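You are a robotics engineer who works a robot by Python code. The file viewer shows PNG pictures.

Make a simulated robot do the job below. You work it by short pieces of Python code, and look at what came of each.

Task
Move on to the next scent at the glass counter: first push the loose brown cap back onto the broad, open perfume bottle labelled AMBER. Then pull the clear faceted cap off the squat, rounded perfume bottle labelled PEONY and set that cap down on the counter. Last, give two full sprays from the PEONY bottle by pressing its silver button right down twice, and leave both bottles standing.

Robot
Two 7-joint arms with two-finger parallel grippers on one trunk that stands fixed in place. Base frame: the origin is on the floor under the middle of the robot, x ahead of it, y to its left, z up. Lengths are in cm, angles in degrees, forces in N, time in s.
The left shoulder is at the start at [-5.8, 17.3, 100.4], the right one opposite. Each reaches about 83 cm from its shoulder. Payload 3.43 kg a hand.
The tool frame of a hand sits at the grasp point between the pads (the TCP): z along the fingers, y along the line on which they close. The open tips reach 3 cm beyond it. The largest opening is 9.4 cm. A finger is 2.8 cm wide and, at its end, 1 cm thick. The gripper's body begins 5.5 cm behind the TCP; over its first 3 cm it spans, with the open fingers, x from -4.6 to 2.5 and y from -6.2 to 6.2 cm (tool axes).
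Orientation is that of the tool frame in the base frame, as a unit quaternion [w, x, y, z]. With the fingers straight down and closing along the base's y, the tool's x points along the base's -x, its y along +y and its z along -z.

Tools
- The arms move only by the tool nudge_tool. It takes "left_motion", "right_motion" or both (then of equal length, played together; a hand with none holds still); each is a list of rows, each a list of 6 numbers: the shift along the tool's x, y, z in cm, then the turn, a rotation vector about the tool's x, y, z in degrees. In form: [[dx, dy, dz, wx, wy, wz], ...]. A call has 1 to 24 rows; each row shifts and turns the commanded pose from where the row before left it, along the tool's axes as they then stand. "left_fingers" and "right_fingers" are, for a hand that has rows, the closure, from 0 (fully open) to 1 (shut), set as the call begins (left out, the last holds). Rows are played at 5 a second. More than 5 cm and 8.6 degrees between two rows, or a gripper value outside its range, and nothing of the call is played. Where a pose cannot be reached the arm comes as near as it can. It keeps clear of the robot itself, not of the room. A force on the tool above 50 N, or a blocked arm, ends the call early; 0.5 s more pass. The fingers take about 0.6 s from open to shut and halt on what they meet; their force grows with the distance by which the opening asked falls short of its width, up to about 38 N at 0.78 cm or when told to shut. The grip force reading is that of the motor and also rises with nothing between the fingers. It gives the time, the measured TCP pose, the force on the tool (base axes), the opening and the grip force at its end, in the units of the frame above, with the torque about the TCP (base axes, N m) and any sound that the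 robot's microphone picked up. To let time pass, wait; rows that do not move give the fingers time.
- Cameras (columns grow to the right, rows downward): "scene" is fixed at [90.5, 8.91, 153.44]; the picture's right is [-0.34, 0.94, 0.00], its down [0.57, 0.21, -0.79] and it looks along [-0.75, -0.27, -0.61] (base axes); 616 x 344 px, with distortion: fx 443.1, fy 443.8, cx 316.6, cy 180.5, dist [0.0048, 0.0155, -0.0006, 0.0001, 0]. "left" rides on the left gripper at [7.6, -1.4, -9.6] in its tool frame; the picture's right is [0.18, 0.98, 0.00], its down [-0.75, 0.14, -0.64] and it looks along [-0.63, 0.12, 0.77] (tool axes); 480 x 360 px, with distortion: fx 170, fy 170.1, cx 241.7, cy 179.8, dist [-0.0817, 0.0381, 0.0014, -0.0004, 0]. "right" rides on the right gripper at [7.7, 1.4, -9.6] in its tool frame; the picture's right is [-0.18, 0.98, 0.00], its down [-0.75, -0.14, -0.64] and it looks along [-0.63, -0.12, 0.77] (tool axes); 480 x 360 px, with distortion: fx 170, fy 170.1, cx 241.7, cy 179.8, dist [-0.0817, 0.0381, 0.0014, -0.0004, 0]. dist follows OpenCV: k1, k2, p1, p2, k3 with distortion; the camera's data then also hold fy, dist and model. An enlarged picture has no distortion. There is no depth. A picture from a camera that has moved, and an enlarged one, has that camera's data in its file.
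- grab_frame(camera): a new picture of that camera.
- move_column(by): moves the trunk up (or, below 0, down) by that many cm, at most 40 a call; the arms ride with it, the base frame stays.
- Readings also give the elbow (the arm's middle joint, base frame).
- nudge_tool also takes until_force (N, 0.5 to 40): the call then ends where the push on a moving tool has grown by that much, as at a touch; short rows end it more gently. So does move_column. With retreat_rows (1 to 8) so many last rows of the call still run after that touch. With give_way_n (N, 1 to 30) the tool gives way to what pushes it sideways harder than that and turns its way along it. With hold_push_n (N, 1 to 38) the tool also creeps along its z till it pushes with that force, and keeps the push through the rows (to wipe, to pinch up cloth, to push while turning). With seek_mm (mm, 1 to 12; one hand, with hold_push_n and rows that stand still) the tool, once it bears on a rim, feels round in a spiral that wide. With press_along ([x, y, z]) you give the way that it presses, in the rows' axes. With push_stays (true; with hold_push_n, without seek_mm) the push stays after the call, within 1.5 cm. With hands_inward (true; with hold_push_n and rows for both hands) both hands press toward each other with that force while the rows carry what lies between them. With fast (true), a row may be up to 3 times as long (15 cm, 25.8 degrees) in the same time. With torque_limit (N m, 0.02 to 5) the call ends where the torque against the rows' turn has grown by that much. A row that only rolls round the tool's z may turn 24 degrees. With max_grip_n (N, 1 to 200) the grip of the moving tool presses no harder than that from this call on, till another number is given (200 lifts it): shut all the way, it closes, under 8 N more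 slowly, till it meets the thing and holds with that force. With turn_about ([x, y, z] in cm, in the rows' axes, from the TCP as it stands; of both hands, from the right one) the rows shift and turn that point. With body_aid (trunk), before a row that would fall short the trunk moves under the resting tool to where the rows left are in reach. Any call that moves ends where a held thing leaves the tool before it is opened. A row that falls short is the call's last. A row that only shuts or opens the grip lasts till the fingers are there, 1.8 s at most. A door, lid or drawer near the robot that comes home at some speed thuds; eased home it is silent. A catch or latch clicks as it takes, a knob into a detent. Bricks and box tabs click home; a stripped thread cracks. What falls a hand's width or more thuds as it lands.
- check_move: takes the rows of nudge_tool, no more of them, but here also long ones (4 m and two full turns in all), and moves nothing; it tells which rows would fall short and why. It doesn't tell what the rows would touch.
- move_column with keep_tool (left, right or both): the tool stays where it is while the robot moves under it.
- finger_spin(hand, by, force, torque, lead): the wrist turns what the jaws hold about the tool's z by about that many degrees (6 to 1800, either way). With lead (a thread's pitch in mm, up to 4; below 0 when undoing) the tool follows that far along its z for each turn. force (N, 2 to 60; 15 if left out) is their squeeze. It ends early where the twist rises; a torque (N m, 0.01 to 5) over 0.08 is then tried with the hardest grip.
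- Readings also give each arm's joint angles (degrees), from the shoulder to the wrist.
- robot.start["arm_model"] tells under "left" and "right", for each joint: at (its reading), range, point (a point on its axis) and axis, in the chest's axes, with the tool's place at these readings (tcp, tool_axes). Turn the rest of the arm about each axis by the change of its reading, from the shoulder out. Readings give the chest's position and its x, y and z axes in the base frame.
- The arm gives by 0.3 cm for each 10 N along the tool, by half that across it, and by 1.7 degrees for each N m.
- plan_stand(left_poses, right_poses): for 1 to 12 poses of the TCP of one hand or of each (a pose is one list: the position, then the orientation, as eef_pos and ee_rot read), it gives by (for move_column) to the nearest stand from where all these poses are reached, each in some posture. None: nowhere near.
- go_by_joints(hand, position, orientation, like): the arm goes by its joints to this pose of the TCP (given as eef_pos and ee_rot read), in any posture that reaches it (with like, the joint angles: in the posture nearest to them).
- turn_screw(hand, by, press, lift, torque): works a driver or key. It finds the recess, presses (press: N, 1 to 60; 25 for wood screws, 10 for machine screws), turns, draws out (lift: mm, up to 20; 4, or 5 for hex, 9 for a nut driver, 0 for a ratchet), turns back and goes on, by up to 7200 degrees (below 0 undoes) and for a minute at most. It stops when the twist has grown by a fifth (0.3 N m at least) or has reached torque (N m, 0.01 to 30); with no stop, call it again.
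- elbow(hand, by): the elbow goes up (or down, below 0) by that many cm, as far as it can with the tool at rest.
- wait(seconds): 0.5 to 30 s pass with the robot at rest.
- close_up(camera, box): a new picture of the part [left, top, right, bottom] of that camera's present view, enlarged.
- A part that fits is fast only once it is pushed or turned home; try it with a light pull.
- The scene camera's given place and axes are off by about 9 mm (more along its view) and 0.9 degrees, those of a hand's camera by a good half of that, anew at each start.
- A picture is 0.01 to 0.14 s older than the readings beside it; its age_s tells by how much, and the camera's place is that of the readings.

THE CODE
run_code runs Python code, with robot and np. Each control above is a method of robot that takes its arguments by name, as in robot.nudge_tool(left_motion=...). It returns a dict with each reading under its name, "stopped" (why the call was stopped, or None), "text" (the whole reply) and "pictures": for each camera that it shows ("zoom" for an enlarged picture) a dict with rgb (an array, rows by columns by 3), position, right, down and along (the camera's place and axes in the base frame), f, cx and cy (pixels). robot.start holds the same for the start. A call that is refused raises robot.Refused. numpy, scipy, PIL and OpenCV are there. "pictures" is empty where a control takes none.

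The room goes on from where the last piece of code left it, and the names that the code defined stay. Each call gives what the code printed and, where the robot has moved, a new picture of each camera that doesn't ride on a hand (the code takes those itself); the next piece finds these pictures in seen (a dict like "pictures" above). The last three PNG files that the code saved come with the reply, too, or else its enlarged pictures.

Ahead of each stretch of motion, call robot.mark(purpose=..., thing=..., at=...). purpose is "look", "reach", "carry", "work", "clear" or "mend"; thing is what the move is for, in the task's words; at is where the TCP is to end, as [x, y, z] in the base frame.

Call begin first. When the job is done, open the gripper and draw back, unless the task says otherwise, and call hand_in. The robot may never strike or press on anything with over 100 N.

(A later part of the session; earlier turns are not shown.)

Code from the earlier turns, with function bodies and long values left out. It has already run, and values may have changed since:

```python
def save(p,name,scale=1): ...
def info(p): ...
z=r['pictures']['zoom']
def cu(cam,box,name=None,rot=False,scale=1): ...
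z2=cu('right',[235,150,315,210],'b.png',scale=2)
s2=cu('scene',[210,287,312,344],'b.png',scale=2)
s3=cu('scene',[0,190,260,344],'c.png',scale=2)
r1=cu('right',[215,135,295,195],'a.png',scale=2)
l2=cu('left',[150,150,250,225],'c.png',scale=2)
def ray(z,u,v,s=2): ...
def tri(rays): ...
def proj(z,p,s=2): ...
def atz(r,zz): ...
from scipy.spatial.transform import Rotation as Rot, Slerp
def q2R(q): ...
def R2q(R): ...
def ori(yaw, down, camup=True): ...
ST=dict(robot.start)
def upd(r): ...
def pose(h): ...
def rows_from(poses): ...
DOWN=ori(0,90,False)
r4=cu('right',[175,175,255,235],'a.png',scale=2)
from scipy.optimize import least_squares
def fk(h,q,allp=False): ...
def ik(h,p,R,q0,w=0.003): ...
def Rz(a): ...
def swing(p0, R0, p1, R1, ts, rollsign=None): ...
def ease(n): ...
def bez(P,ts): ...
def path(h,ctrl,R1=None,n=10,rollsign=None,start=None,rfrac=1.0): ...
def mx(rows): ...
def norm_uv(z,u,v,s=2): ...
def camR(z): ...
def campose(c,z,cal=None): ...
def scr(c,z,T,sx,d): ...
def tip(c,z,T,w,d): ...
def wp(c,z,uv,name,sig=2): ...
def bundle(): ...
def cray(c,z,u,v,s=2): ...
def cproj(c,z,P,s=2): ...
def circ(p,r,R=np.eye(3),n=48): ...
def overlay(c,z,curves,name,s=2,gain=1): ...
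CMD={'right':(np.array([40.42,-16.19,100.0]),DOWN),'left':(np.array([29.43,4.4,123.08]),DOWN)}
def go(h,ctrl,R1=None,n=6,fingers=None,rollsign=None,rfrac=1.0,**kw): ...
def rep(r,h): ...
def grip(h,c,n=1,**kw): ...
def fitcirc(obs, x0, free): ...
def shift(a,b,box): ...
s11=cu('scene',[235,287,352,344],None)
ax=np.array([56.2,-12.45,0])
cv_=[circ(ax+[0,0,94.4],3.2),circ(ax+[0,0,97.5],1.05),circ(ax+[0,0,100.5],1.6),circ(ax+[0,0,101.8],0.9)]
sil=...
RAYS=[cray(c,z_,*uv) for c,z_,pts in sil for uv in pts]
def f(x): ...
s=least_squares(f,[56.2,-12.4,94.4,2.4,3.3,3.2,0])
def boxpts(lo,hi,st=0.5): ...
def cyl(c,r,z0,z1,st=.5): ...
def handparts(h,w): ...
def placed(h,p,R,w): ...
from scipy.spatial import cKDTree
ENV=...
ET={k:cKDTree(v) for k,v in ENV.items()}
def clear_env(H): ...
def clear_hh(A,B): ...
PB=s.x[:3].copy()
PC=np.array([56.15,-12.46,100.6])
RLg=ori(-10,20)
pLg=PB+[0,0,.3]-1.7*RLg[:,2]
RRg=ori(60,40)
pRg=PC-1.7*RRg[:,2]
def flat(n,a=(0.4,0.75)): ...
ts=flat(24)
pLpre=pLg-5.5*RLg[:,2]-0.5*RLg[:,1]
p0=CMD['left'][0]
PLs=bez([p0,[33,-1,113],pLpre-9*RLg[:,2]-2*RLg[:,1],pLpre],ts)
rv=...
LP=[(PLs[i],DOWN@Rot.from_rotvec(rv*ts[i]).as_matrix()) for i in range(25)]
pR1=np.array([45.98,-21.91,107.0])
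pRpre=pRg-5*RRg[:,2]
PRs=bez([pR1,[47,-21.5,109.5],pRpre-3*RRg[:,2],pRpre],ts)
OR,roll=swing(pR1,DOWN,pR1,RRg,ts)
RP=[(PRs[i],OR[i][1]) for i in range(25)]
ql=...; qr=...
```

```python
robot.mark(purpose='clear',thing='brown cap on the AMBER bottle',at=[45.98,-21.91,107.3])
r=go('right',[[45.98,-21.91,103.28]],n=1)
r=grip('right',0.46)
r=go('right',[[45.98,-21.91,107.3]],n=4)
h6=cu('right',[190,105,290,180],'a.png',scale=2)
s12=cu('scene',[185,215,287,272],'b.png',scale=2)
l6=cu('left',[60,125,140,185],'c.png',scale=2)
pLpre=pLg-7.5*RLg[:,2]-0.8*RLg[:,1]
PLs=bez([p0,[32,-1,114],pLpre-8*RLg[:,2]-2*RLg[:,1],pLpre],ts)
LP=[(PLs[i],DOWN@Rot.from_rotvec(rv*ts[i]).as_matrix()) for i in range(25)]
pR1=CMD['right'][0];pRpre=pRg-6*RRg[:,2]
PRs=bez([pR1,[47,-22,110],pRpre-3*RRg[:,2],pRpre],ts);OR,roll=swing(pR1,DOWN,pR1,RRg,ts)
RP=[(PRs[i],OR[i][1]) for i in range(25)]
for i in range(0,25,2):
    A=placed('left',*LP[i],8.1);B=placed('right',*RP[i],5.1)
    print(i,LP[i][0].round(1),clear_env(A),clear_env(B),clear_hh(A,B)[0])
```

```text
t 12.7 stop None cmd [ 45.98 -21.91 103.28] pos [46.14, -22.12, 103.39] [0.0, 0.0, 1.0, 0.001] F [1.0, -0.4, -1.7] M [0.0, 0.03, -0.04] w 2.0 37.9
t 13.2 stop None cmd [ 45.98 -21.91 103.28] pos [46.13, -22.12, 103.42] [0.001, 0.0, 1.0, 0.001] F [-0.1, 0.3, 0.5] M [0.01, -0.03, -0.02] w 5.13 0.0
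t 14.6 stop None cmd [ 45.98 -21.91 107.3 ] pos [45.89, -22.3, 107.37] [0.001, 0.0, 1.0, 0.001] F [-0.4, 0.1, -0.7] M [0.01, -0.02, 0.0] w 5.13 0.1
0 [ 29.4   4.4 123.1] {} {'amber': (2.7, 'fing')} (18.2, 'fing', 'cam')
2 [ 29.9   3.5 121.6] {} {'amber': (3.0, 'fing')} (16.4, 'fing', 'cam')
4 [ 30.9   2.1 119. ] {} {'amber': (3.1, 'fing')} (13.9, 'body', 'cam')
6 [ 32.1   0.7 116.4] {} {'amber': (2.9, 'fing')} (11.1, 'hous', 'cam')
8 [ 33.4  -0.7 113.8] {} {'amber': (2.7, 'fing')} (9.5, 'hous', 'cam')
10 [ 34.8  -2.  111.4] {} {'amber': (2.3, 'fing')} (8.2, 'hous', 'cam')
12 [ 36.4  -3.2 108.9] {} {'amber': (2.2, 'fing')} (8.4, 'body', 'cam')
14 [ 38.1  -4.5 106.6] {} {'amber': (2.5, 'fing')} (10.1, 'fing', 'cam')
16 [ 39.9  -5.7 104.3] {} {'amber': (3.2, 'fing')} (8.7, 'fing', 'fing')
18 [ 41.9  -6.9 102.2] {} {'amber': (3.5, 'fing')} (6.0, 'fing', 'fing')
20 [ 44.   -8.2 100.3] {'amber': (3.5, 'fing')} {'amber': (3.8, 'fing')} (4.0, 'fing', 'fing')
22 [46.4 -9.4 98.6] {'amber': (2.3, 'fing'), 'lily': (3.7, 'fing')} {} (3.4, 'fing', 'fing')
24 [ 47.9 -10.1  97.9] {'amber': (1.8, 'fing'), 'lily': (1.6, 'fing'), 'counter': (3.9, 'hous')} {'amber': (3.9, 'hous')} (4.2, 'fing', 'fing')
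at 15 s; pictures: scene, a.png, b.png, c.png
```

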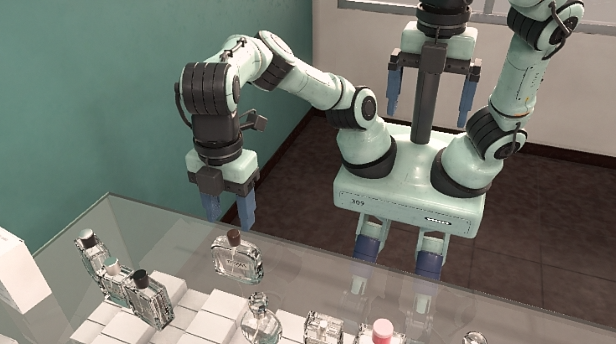

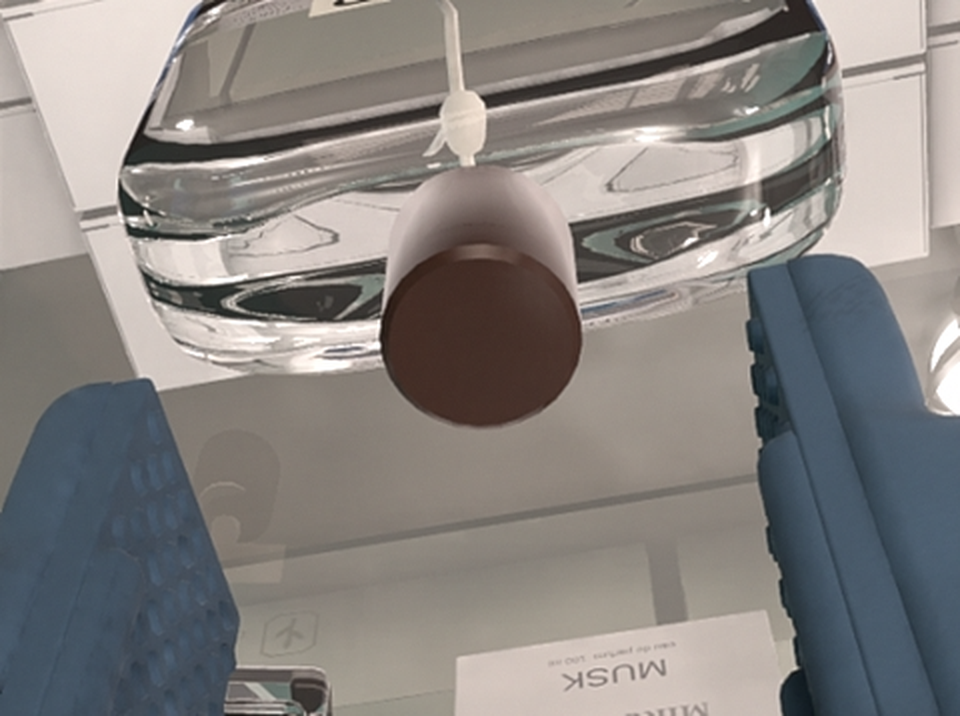

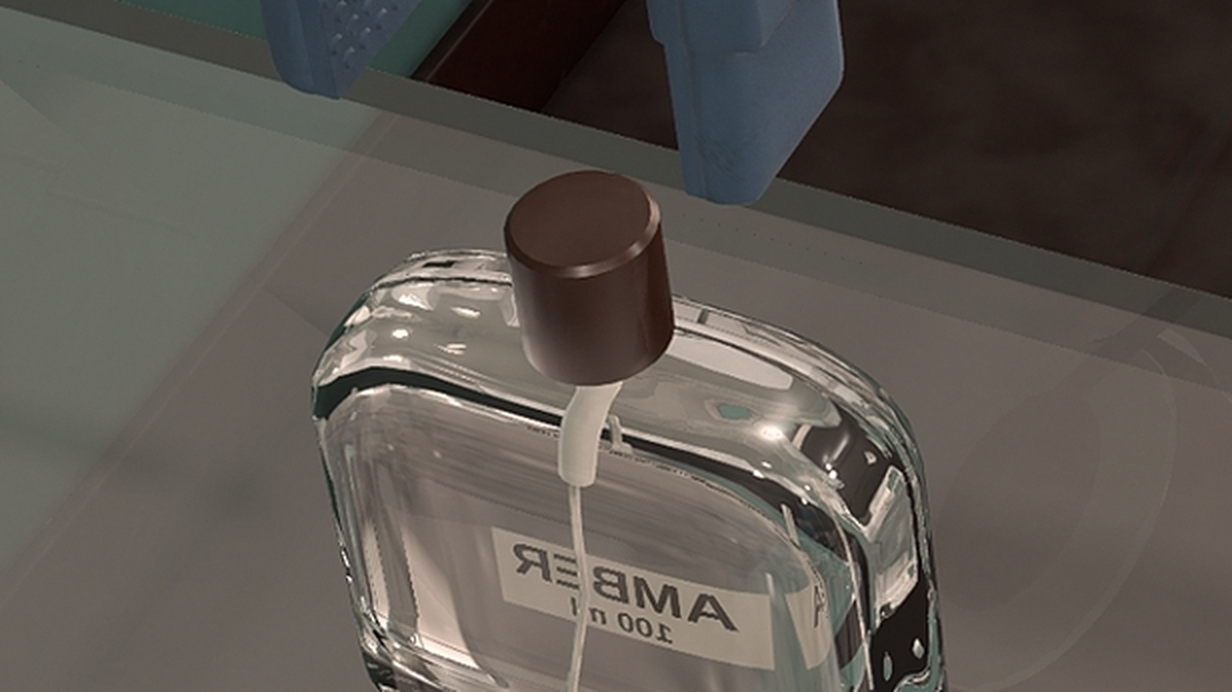

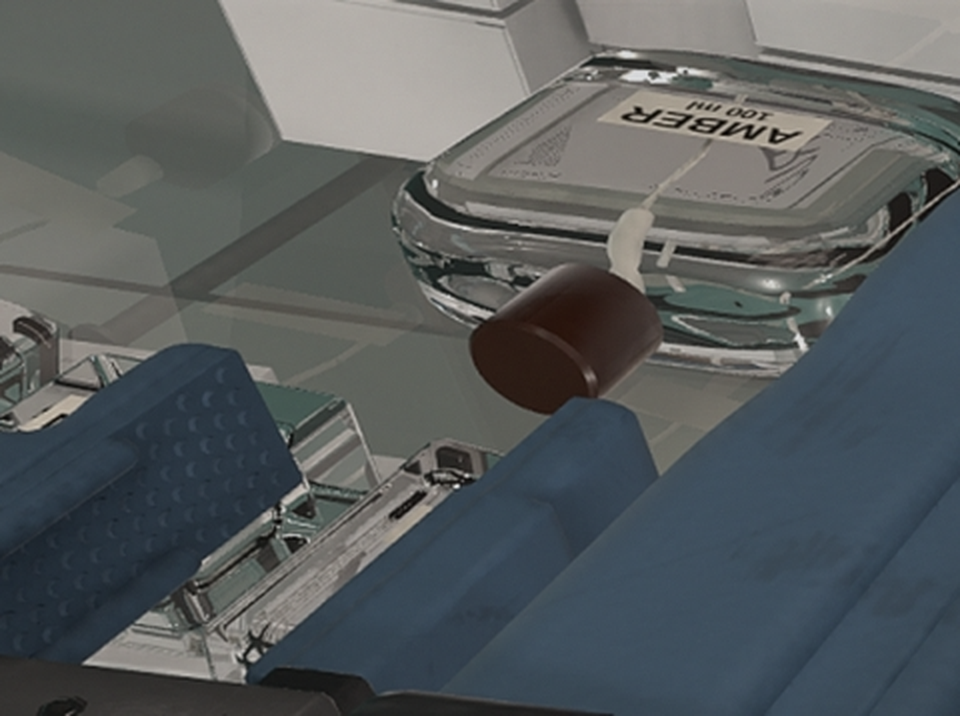

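```python
pR1=(CMD['right'][0]+pose('right')[0])/2
PRs=bez([pR1,[47,-22,110],pRpre-3*RRg[:,2],pRpre],ts)
RP=[(PRs[i],OR[i][1]) for i in range(25)]
lr,rr=rows_from(LP),rows_from(RP);print(mx(lr),mx(rr))
ck=robot.check_move(left_motion=lr,right_motion=rr)['text'];print(ck)
if ck.startswith('every row'):
    robot.mark(purpose='reach',thing='PEONY bottle',at=[float(x) for x in pLg.round(1)])
    r=upd(robot.nudge_tool(left_motion=lr,right_motion=rr,left_fingers=0.14));CMD['left']=LP[-1];CMD['right']=RP[-1]
    print(r['text']);print(LP[-1][0],R2q(RLg),RP[-1][0],R2q(RRg))
    la=robot.grab_frame(camera='left')['pictures']['left'];save(la,'a.png',2)
    ra=robot.grab_frame(camera='right')['pictures']['right'];save(ra,'b.png',2)
    s13=cu('scene',[170,200,420,344],'c.png',scale=2)
```

```text
(np.float64(1.58), np.float64(8.44)) (np.float64(0.44), np.float64(5.83))
every row is in reach
clock: 19.9
left_eef_pos: [47.84, -10.13, 98.01]
left_ee_rot: [0.05, 0.815, -0.07, 0.572]
left_contact_force: [0.6, -0.4, 0.6]
left_moment: [0.0, -0.02, 0.0]
left_gripper_width: 8.11
left_gripper_force: 0.0
left_joint angles: [-47.9, 38.9, -13.3, 107.6, -135.8, 43.6, -38.9]
left_elbow: [13.69, 9.56, 125.02]
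right_eef_pos: [53.24, -17.52, 105.66]
right_ee_rot: [-0.209, 0.787, 0.452, 0.365]
right_contact_force: [0.6, -0.4, -0.1]
right_moment: [0.03, -0.05, -0.01]
right_gripper_width: 5.13
right_gripper_force: 0.0
right_joint angles: [32.5, 34.6, 50.1, 65.4, -3.9, 57.3, 116.5]
right_elbow: [15.71, -34.36, 118.17]
left joints allow a turn about the tool's z of: [190.0, -280.0]
right joints allow a turn about the tool's z of: [70.0, -320.0]
trunk travel left (down, up): [-28.0, 5.5]
chest position: [-8.7, -0.01, 100.77]
chest axes: [[0.9898, 0.0, -0.1427], [0.0, 1.0, -0.0001], [0.1427, 0.0001, 0.9898]]
[ 47.87685878 -10.14277009  97.88513769] [0.049990480332730305, 0.8160349234517084, -0.07139380484326967, 0.5713938048432696] [ 53.20072889 -17.5682874  105.54946459] [-0.21130913087034972, 0.7848855672213959, 0.4531538935183249, 0.36599815077066683]
at 20 s; pictures: scene, a.png, b.png, c.png
```

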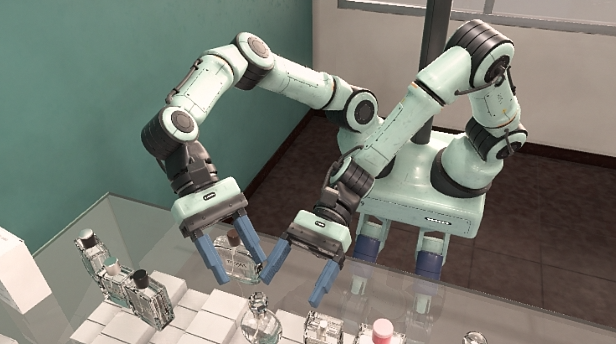

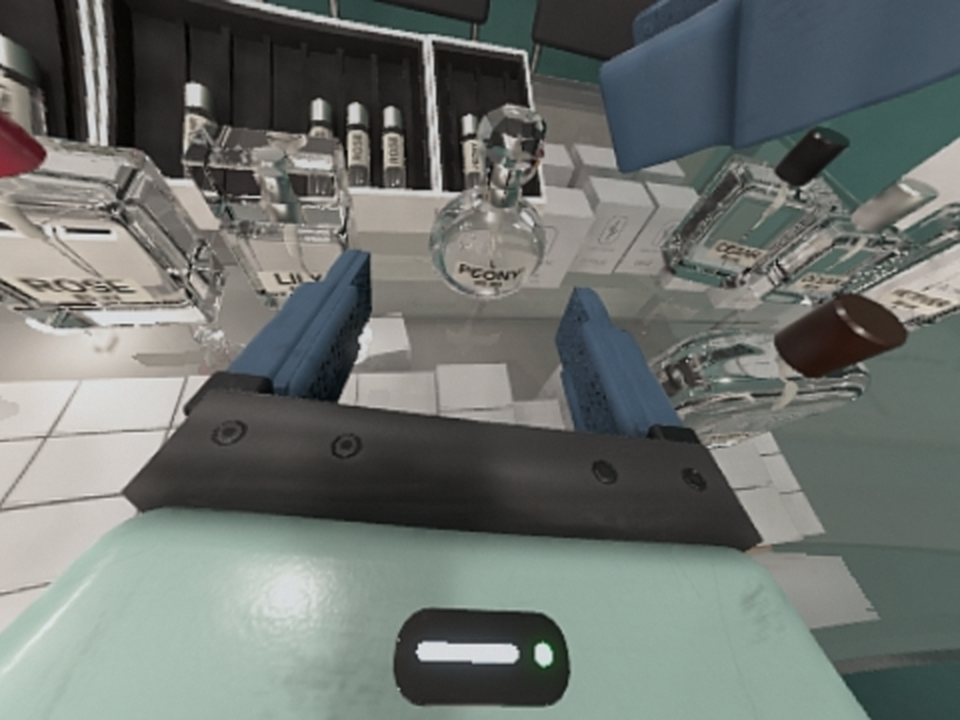

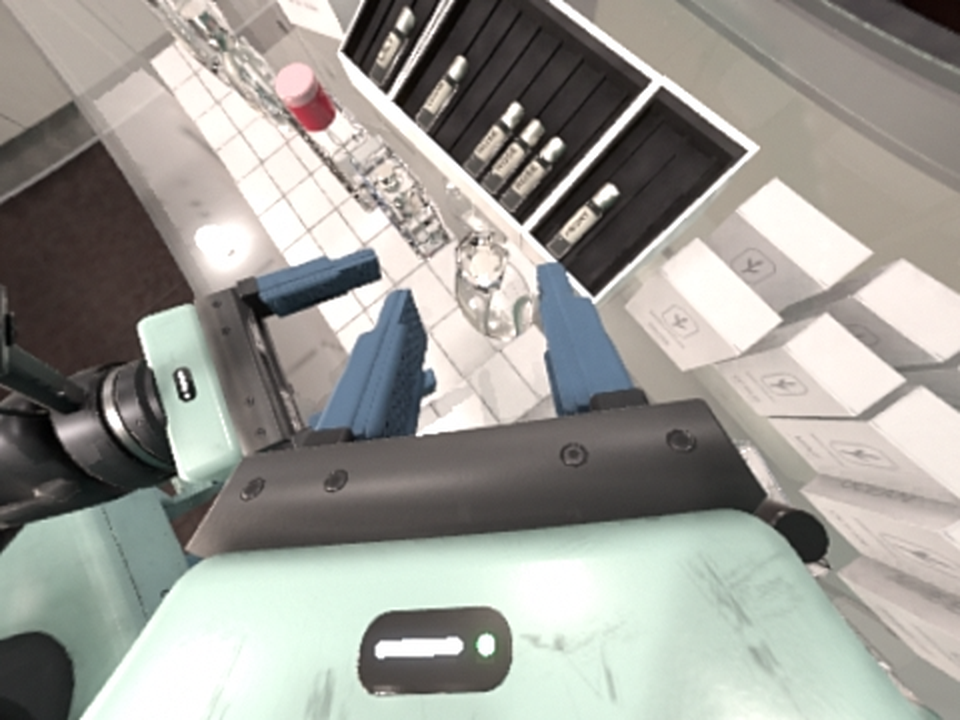

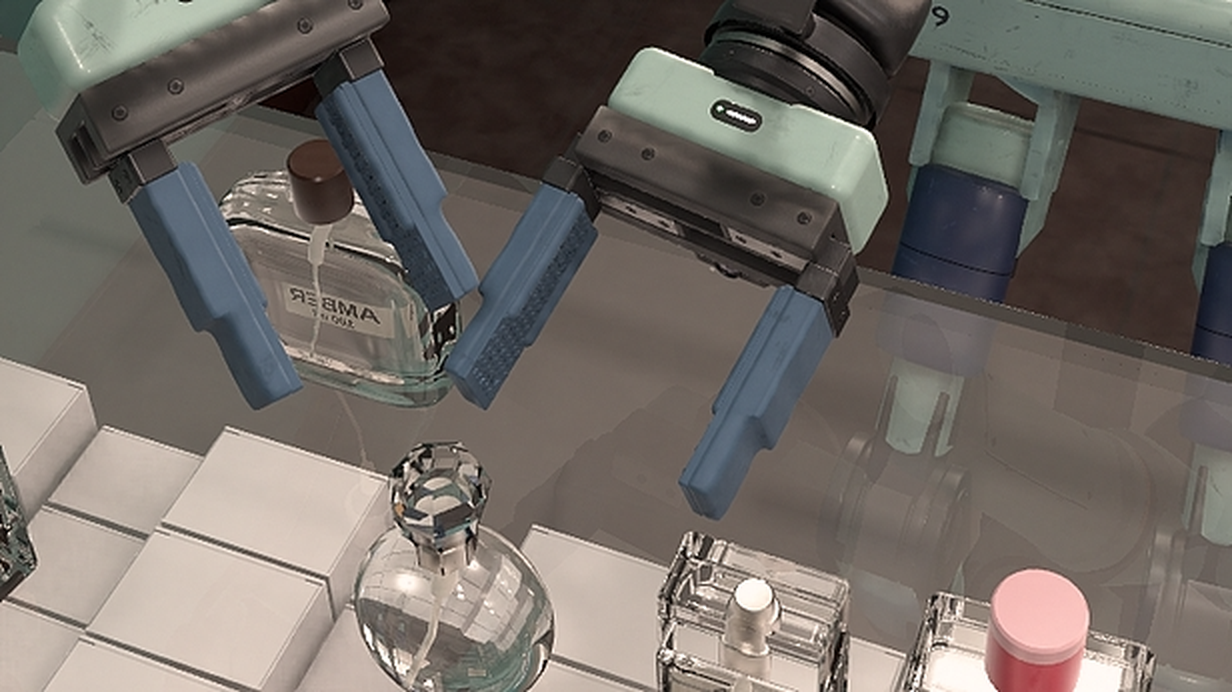

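```python
lb=cu('left',[170,42,320,155]);rb=cu('right',[205,105,295,175])
def ell(c,a,b,yaw,n=60):
    t=np.linspace(0,2*np.pi,n);return np.array(c)+np.c_[a*np.cos(t),b*np.sin(t),0*t]@Rz(yaw).T
cv_=[ell(PB,2.51,3.35,-6.6),circ([56.2,-12.45,97.7],1.0),circ(PC,1.55),boxpts([53.6,-5.45,91.5],[53.61,-5.44,100]),boxpts([57.6,-5.45,91.5],[57.61,-5.44,100])]
overlay('left',lb,cv_,'a.png');overlay('right',rb,cv_,'b.png')
lc=cu('left',[215,47,295,107],'c.png',scale=2)
```

```text
at 20 s; pictures: a.png, b.png, c.png
```

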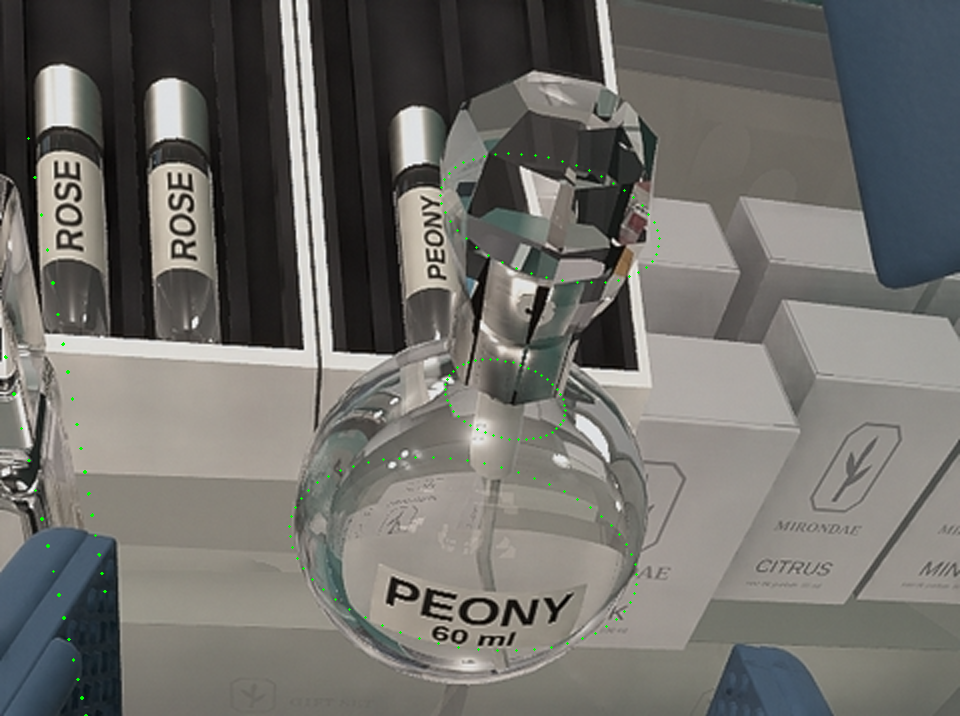

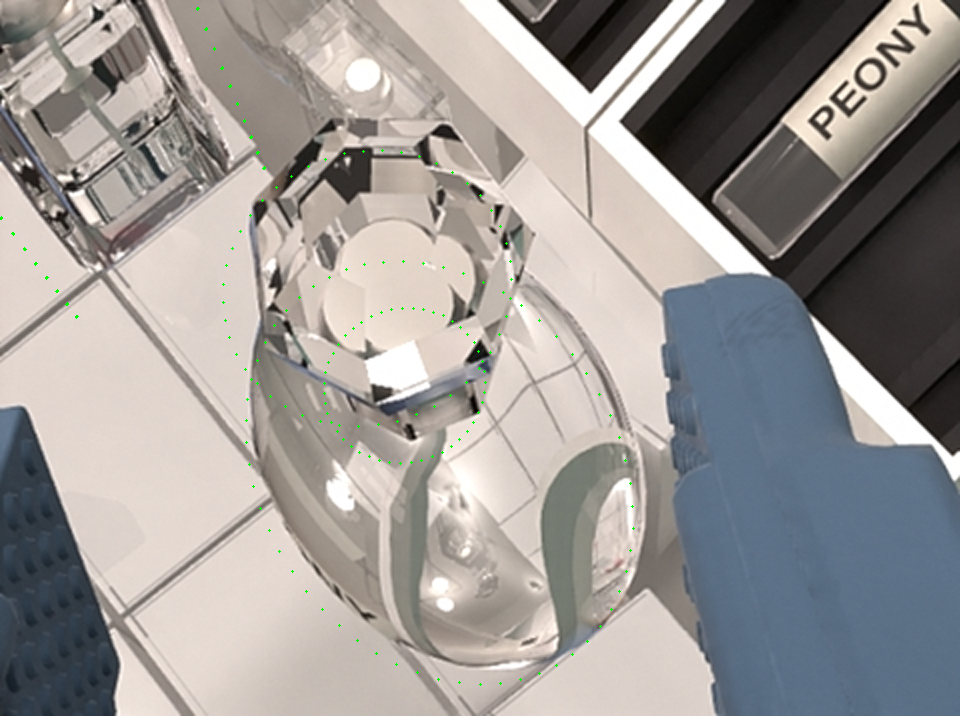

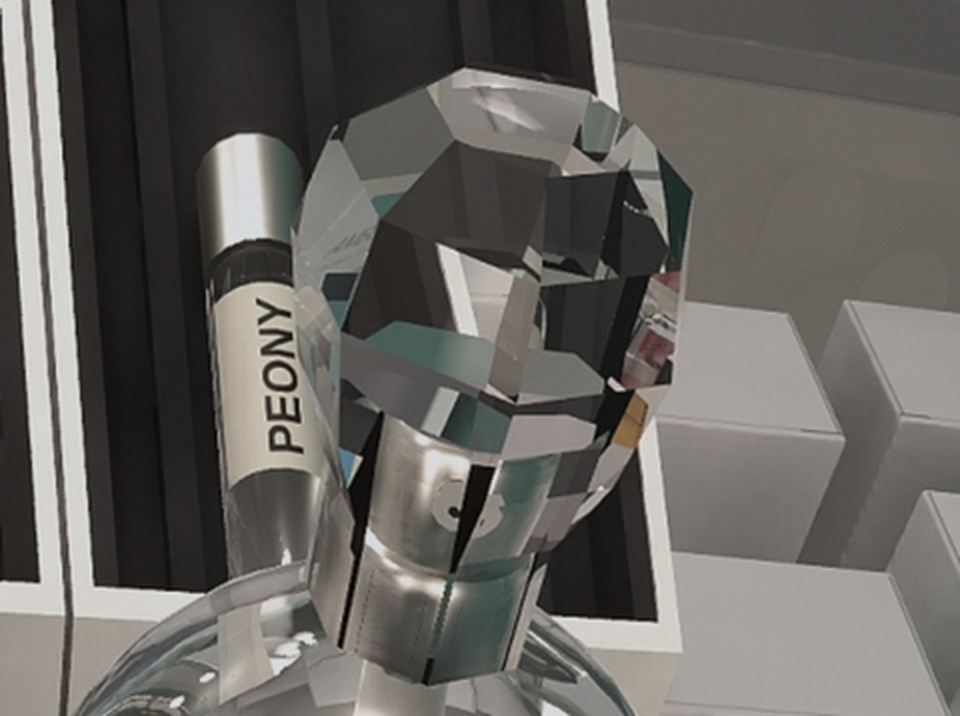

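```python
sil2=sil+[('left',lb,[(294,520),(305,450),(335,395),(390,355),(590,375),(630,425),(649,495),(635,570),(595,635),(540,672),(470,685),(400,668),(340,628),(305,572)]),
('right',rb,[(540,283),(590,335),(628,410),(647,500),(638,580),(600,632),(540,662),(470,667),(400,645),(340,602),(285,530),(256,450),(251,380)])]
RAYS=[cray(c,z_,*uv) for c,z_,pts in sil2 for uv in pts]
s=least_squares(f,[56.2,-12.4,94.4,2.4,3.3,3.2,0]);print(s.x.round(2),np.abs(s.fun).max());EB=s.x.copy()
csil=[('left',lc,[(465,68),(590,90),(655,145),(692,192),(683,300),(670,385),(600,505),(545,570),(515,675),(428,686),(340,650),(307,585),(318,520),(297,380),(291,232),(335,125),(400,95)]),
('right',rb,[(252,210),(290,165),(335,120),(395,119),(450,120),(495,175),(536,232),(515,300),(490,370),(265,345),(257,280),(480,410),(412,440)]),
('scene',s2,[(540,65),(590,64),(637,64),(690,115),(715,158),(700,225),(683,290),(668,365),(594,398),(535,372),(520,315),(472,262),(456,170),(465,132),(500,98)])]
from scipy.spatial import ConvexHull
def capV(x,N):
    a=np.radians(x[2])+np.arange(N)*2*np.pi/N
    return np.array([[x[0]+r*np.cos(t),x[1]+r*np.sin(t),zz] for zz,r in x[3:].reshape(-1,2) for t in a]).reshape(-1,N,3)
prof=np.array([[97.9,1.05],[99.0,1.1],[100.1,1.55],[101.2,1.65],[102,1.25],[102.4,.7]]).ravel()
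def g(x,N):
    V=capV(x,N);res=[]
    for c,z_,pts in csil:
        Q=cproj(c,z_,V.reshape(-1,3)).reshape(-1,N,2);pts=np.array(pts,float);o,R=campose(c,z_);k=(PC-o)@R[:,2]/z_['f']/2
        D=[]
        for S in (Q[:2].reshape(-1,2),Q[1:].reshape(-1,2)):
            E=ConvexHull(S).equations;D.append((pts@E[:,:2].T+E[:,2]).max(1))
        res+=list(np.min(D,0)*k)
    return np.r_[res,(x[3:]-prof)*0.1]
best=[]
for N in (7,8):
    for ph in np.arange(0,360/N,10):
        s=least_squares(g,np.r_[56.25,-12.45,ph,prof],args=(N,));best.append((s.cost,N,s.x))
best.sort(key=lambda b:b[0])
for b in best[:3]+best[5:7]:print(round(b[0],4),b[1],b[2].round(2))
N,x=best[0][1:];V=capV(x,N);CAPX=x.copy()
cv_=[np.linspace(V[i,j],V[i,(j+1)%N],10) for i in range(6) for j in range(N)]
overlay('left',lc,cv_,'a.png');overlay('right',rb,cv_,'b.png');overlay('scene',s2,cv_,'c.png')
```

```text
[ 56.4  -12.43  94.57   2.45   3.31   3.58  -2.78] 6.045694985972371
0.0679 7 [ 56.4  -12.41  25.24  98.16   1.07  98.9    0.95 100.36   1.62 101.24
   1.49 101.56   1.29 102.02   0.55]
0.0685 7 [ 56.4  -12.41  24.12  98.17   1.08  98.86   0.95 100.38   1.62 101.2
   1.5  101.55   1.29 102.02   0.57]
0.0823 7 [ 56.41 -12.41  27.07  98.11   1.05  98.9    0.95 100.32   1.61 100.71
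   1.56 101.41   1.42 101.98   0.65]
0.1184 8 [ 56.4  -12.41  26.03  98.08   1.06  98.81   0.97  99.85   1.4  100.81
   1.62 101.69   1.17 102.03   0.46]
0.1189 8 [ 56.43 -12.42  41.25  98.13   1.09  98.83   0.93 100.52   1.61 101.31
   1.44 101.73   1.12 102.05   0.39]
at 20 s; pictures: a.png, b.png, c.png
```

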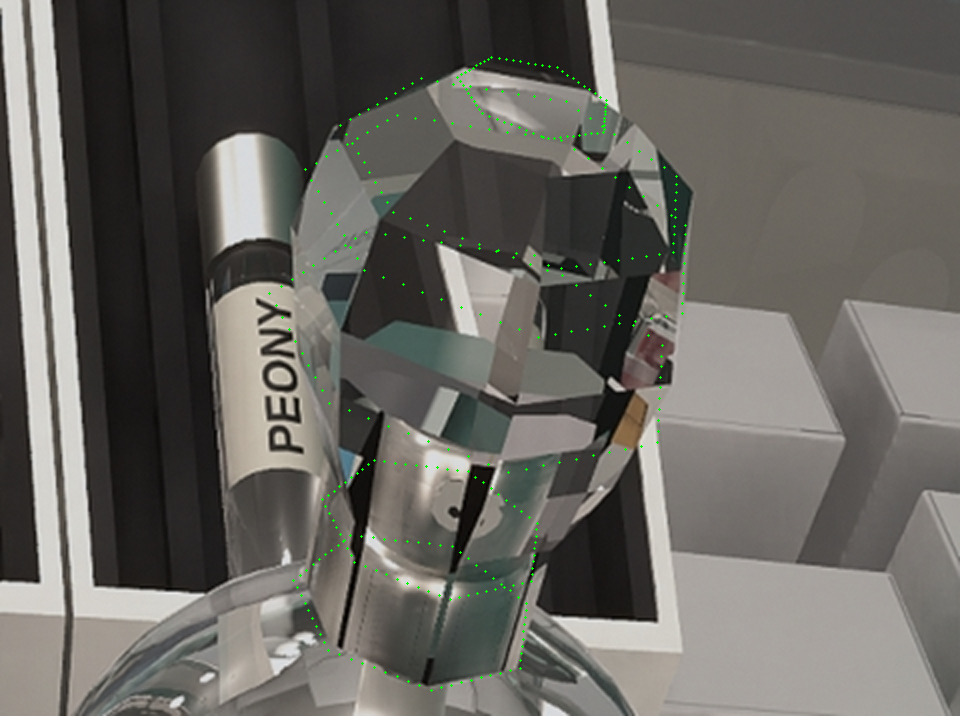

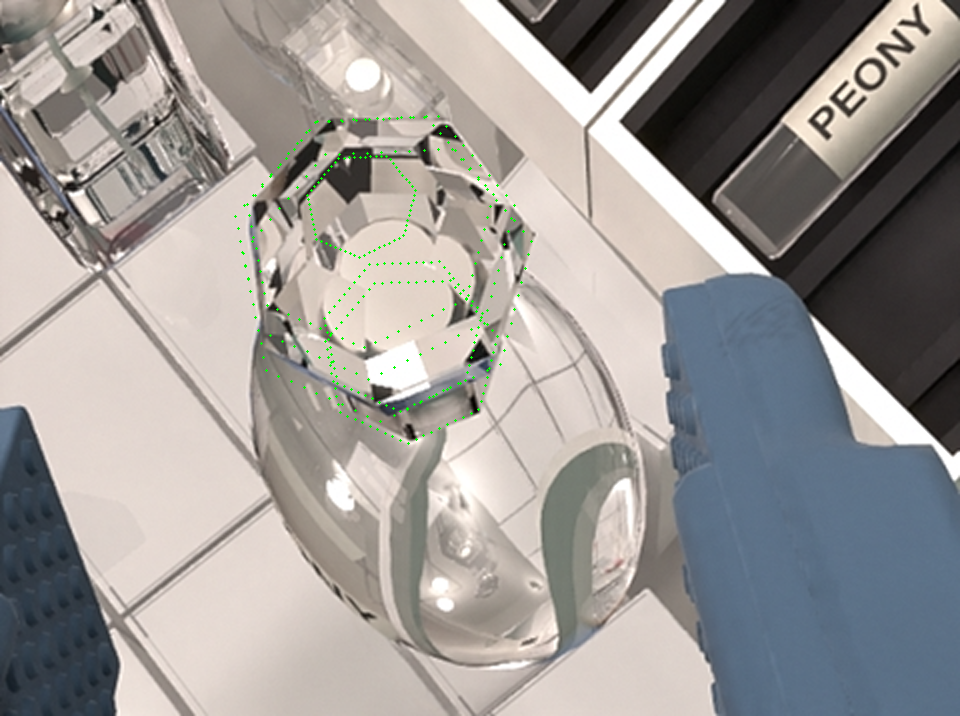

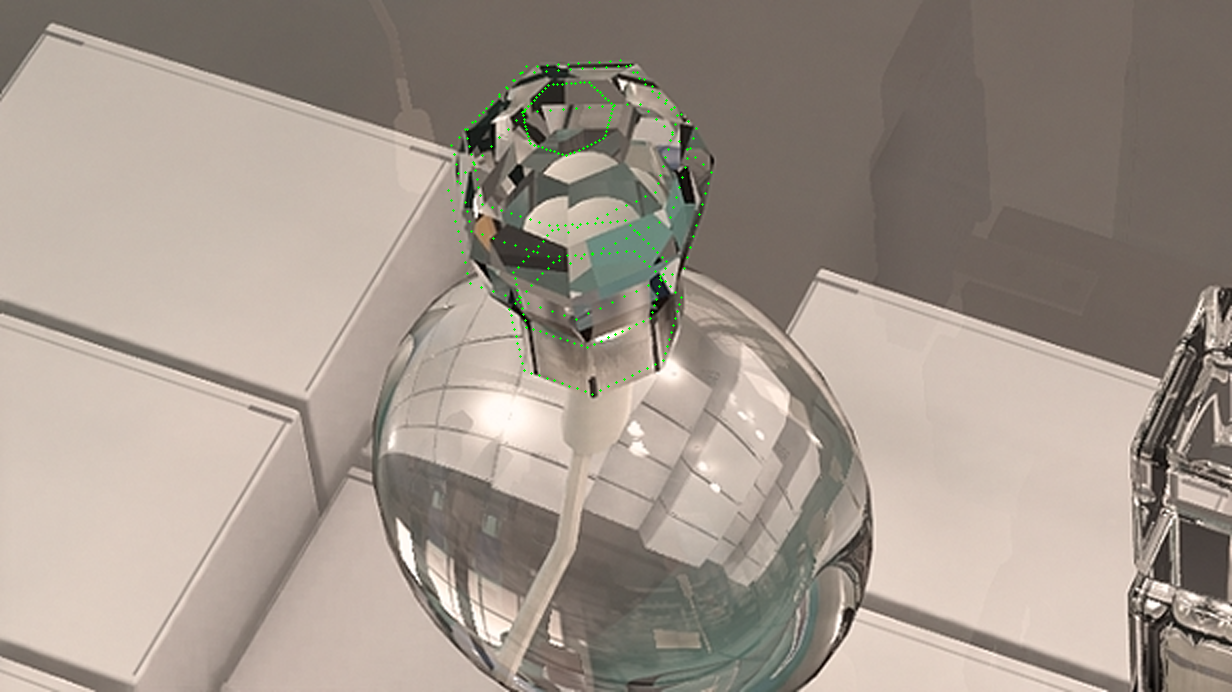

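```python
AX=np.array([56.39,-12.42,0])
pLg=AX+[0,0,94.8]-1.7*RLg[:,2]
CMD['left']=((CMD['left'][0]+pose('left')[0])/2,RLg)
ctrl=[pLg-5.5*RLg[:,2],pLg-4*RLg[:,2],pLg]
for p,R in path('left',ctrl,None,7,start=CMD['left']):print(clear_env(placed('left',p,R,8.1)),clear_hh(placed('left',p,R,8.1),placed('right',*pose('right'),5.1))[0])
robot.mark(purpose='reach',thing='PEONY bottle',at=[float(x) for x in pLg.round(2)])
r=go('left',ctrl,n=7)
ld=cu('left',[140,50,340,200],'a.png',scale=2)
s14=cu('scene',[200,245,376,344],'b.png',scale=2)
rd=cu('right',[170,90,310,195],'c.png',scale=2)
```

```text
{'amber': (1.8, 'fing'), 'lily': (1.6, 'fing')} (4.3, 'fing', 'fing')
{'amber': (1.5, 'fing'), 'lily': (1.2, 'fing'), 'counter': (3.8, 'hous')} (4.2, 'fing', 'fing')
{'amber': (1.3, 'fing'), 'lily': (1.0, 'fing'), 'counter': (3.5, 'hous')} (4.1, 'fing', 'fing')
{'amber': (1.1, 'fing'), 'lily': (1.2, 'fing'), 'counter': (3.0, 'hous')} (4.1, 'fing', 'fing')
{'amber': (1.0, 'fing'), 'lily': (0.7, 'fing'), 'counter': (2.5, 'hous')} (4.2, 'body', 'fing')
{'amber': (0.9, 'fing'), 'lily': (0.7, 'fing'), 'counter': (2.0, 'hous')} (3.4, 'body', 'fing')
{'amber': (0.9, 'fing'), 'lily': (0.7, 'fing'), 'counter': (1.7, 'hous')} (3.1, 'body', 'fing')
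{'amber': (0.9, 'fing'), 'lily': (0.7, 'fing'), 'counter': (1.4, 'hous')} (2.9, 'cam', 'fing')
t 21.8 stop None cmd [ 54.82 -12.14  95.38] pos [54.86, -12.26, 95.27] [0.051, 0.816, -0.071, 0.572] F [0.1, -1.2, 0.3] M [-0.02, -0.03, -0.01] w 8.11 0.1
at 22 s; pictures: scene, a.png, b.png, c.png
```

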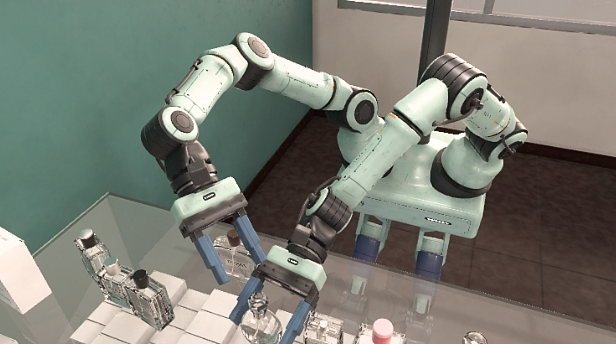

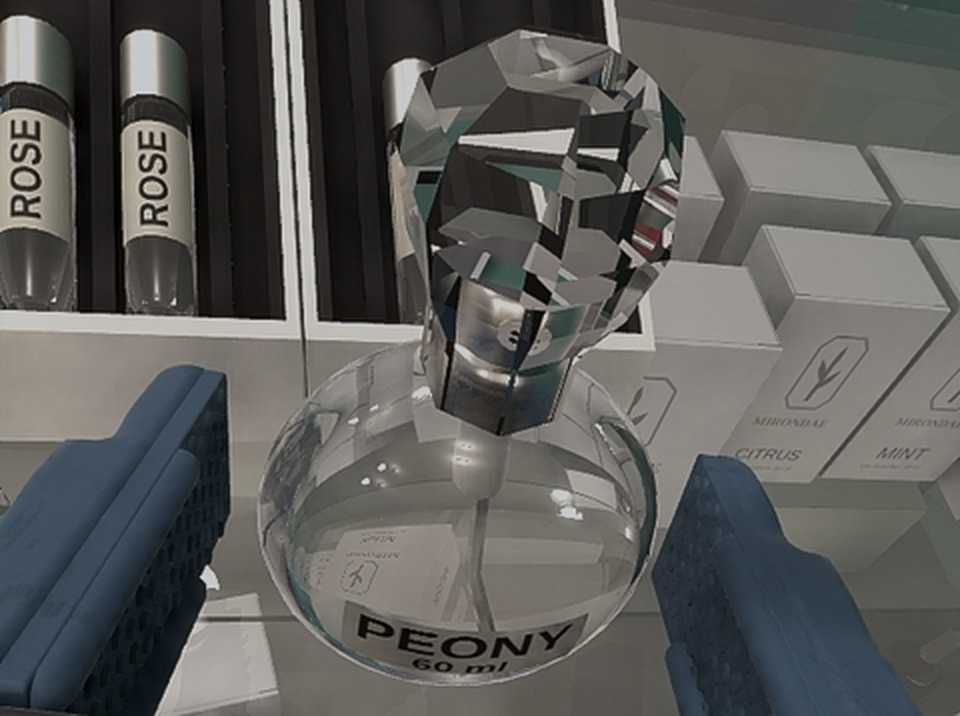

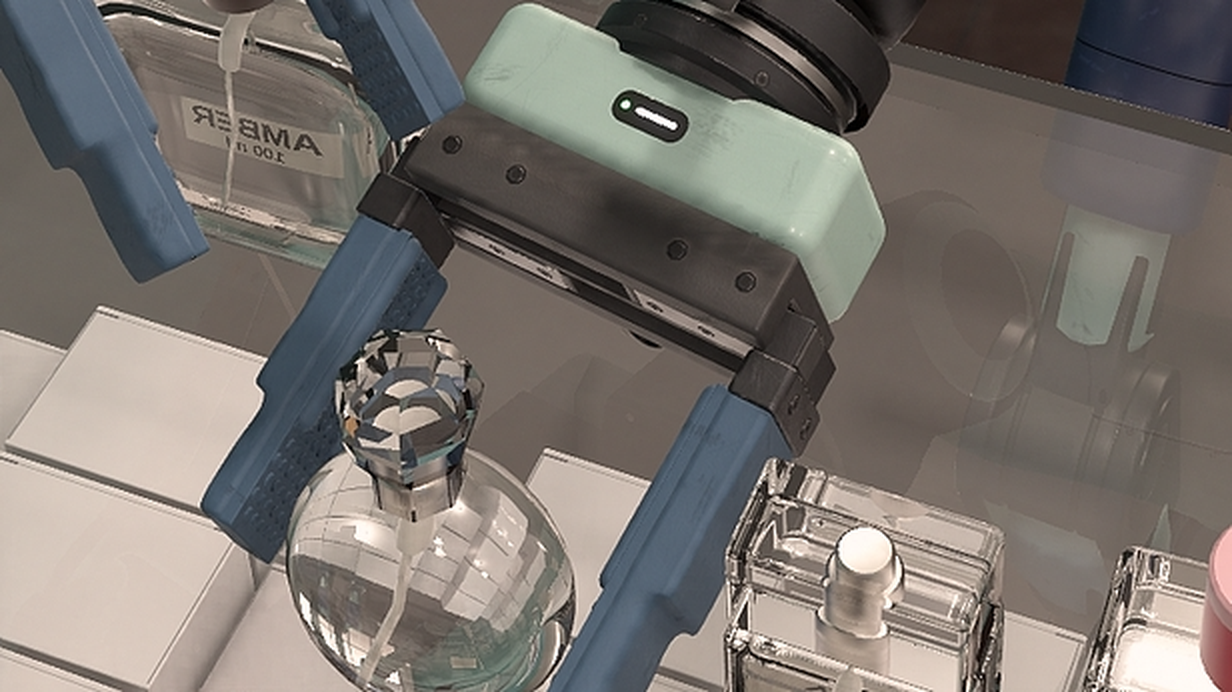

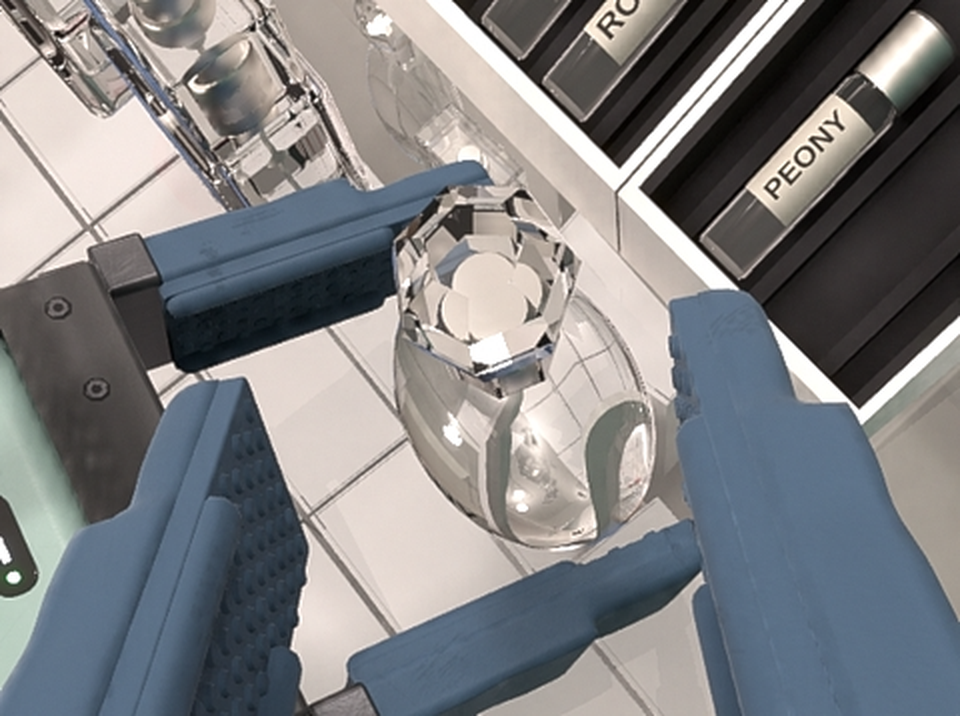

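```python
r=grip('left',1.0,max_grip_n=30)
le=cu('left',[140,50,340,200],'a.png',scale=2)
s15=cu('scene',[200,245,376,344],'b.png',scale=2)
re=cu('right',[170,90,310,195],'c.png',scale=2)
print(shift(s14,s15,(160,155,250,265)),shift(rd,re,(190,85,300,205)))
RRg=ori(62,40)
PC=AX+[0,0,100.55]+0.07*RRg[:,1];pRg=PC-1.7*RRg[:,2]
for w in (5.1,4.4):print(clear_hh(placed('left',*pose('left'),6.6),placed('right',pRg,RRg,w)),clear_env(placed('right',pRg,RRg,w)))
print(robot.check_move(right_motion=rows_from([pose('right'),(pRg,RRg),(pRg+[0,0,4],RRg)]))['text'])
```

```text
t 22.7 stop None cmd [ 54.82 -12.14  95.38] pos [54.87, -12.2, 95.3] [0.051, 0.816, -0.071, 0.572] F [-0.2, -0.1, 0.4] M [0.0, -0.01, 0.0] w 6.56 28.4
[0.93 0.05] [-0.81 -1.11]
[(1.5, 'body', 'fing'), (2.2, 'cam', 'body'), (2.2, 'fing', 'fing')] {'amber': (3.4, 'hous'), 'lily': (3.7, 'fing')}
[(1.8, 'body', 'fing'), (2.2, 'cam', 'body'), (2.4, 'fing', 'fing')] {'amber': (3.4, 'hous'), 'lily': (3.9, 'fing')}
every row is in reach
at 23 s; pictures: scene, a.png, b.png, c.png
```

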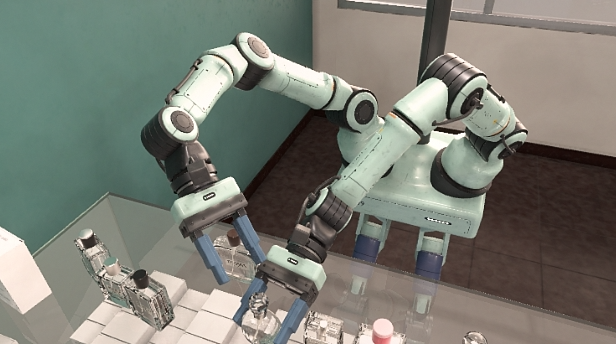

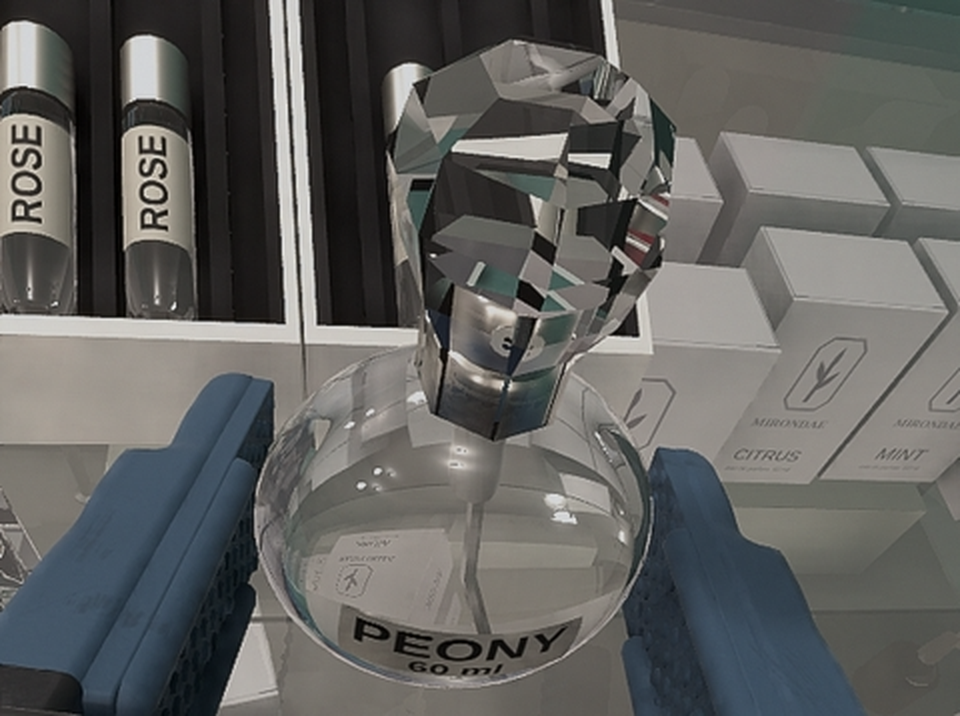

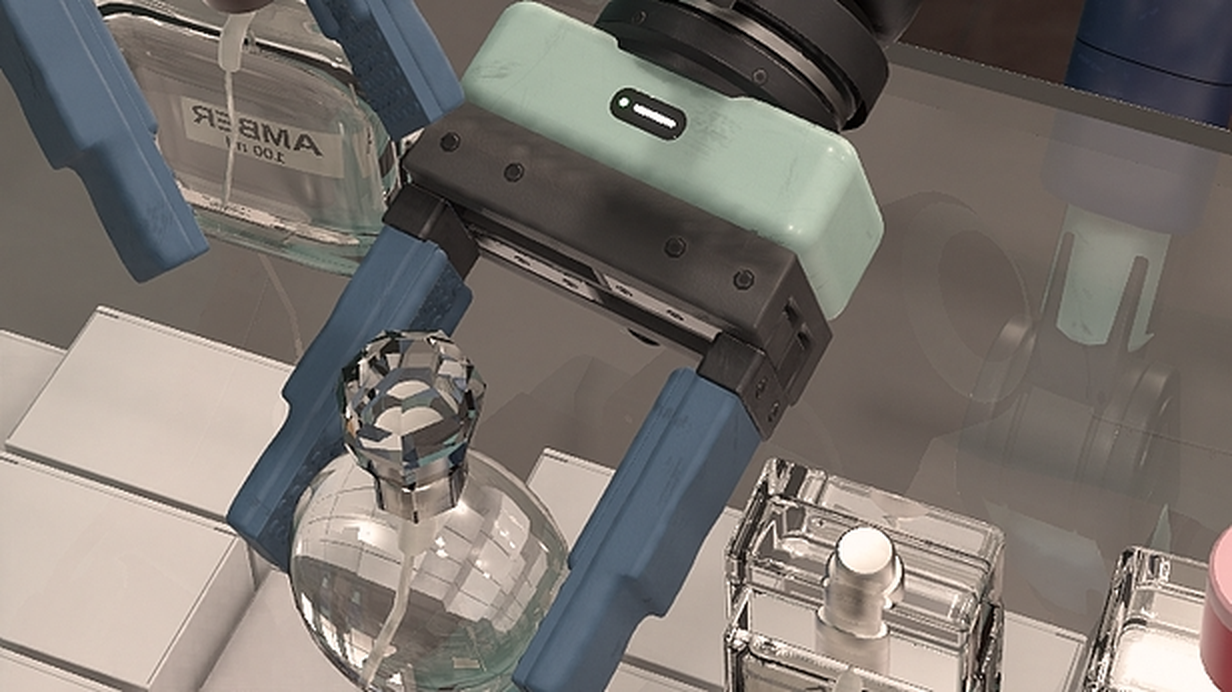

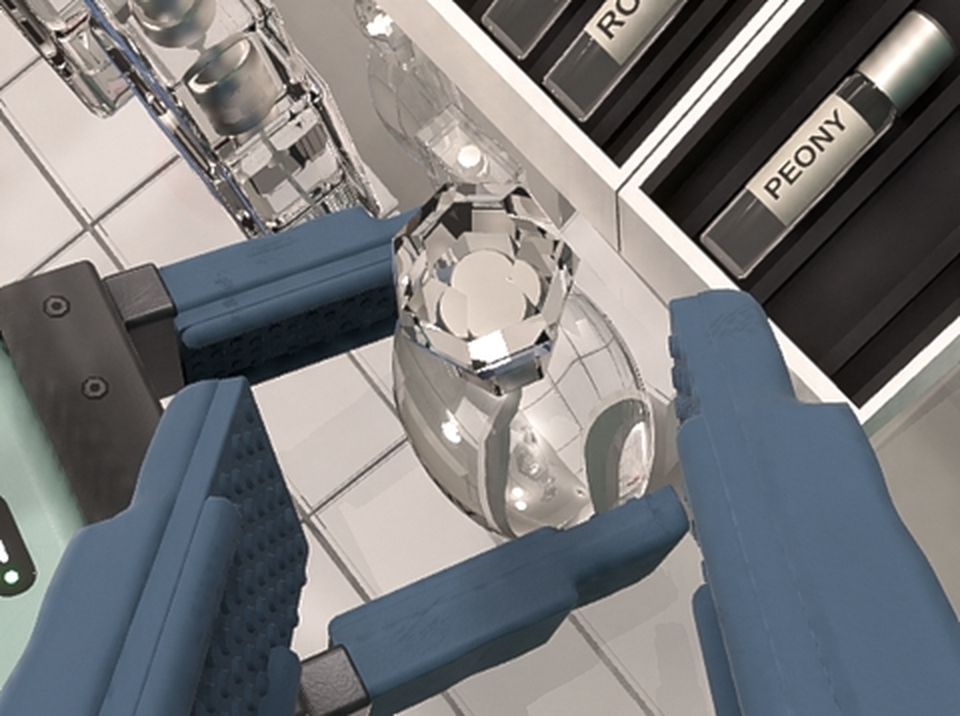

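```python
AX=np.array([56.39,-12.37,0])
PC=AX+[0,0,100.55]+0.07*RRg[:,1];pRg=PC-1.7*RRg[:,2]
CMD['right']=((CMD['right'][0]+pose('right')[0])/2,CMD['right'][1])
ctrl=[pRg-3*RRg[:,2],pRg]
for p,R in path('right',ctrl,RRg,6,start=CMD['right']):print(clear_hh(placed('left',*pose('left'),6.6),placed('right',p,R,4.5))[0])
robot.mark(purpose='reach',thing='clear faceted cap',at=[float(x) for x in pRg.round(2)])
r=go('right',ctrl,RRg,n=6,fingers=0.53)
lf=cu('left',[170,30,370,180],'a.png',scale=2)
s16=cu('scene',[200,265,340,344],'b.png',scale=2)
rf=cu('right',[180,110,300,200],'c.png',scale=2)
```

```text
(3.1, 'cam', 'fing')
(2.8, 'cam', 'fing')
(2.5, 'body', 'fing')
(2.3, 'body', 'fing')
(2.1, 'body', 'fing')
(1.8, 'body', 'fing')
(1.8, 'body', 'fing')
t 24.4 stop None cmd [ 55.84 -13.55 101.64] pos [56.07, -13.47, 101.68] [-0.216, 0.779, 0.465, 0.361] F [-0.7, 0.9, 0.9] M [0.01, 0.04, -0.01] w 4.39 0.0
at 24 s; pictures: scene, a.png, b.png, c.png
```

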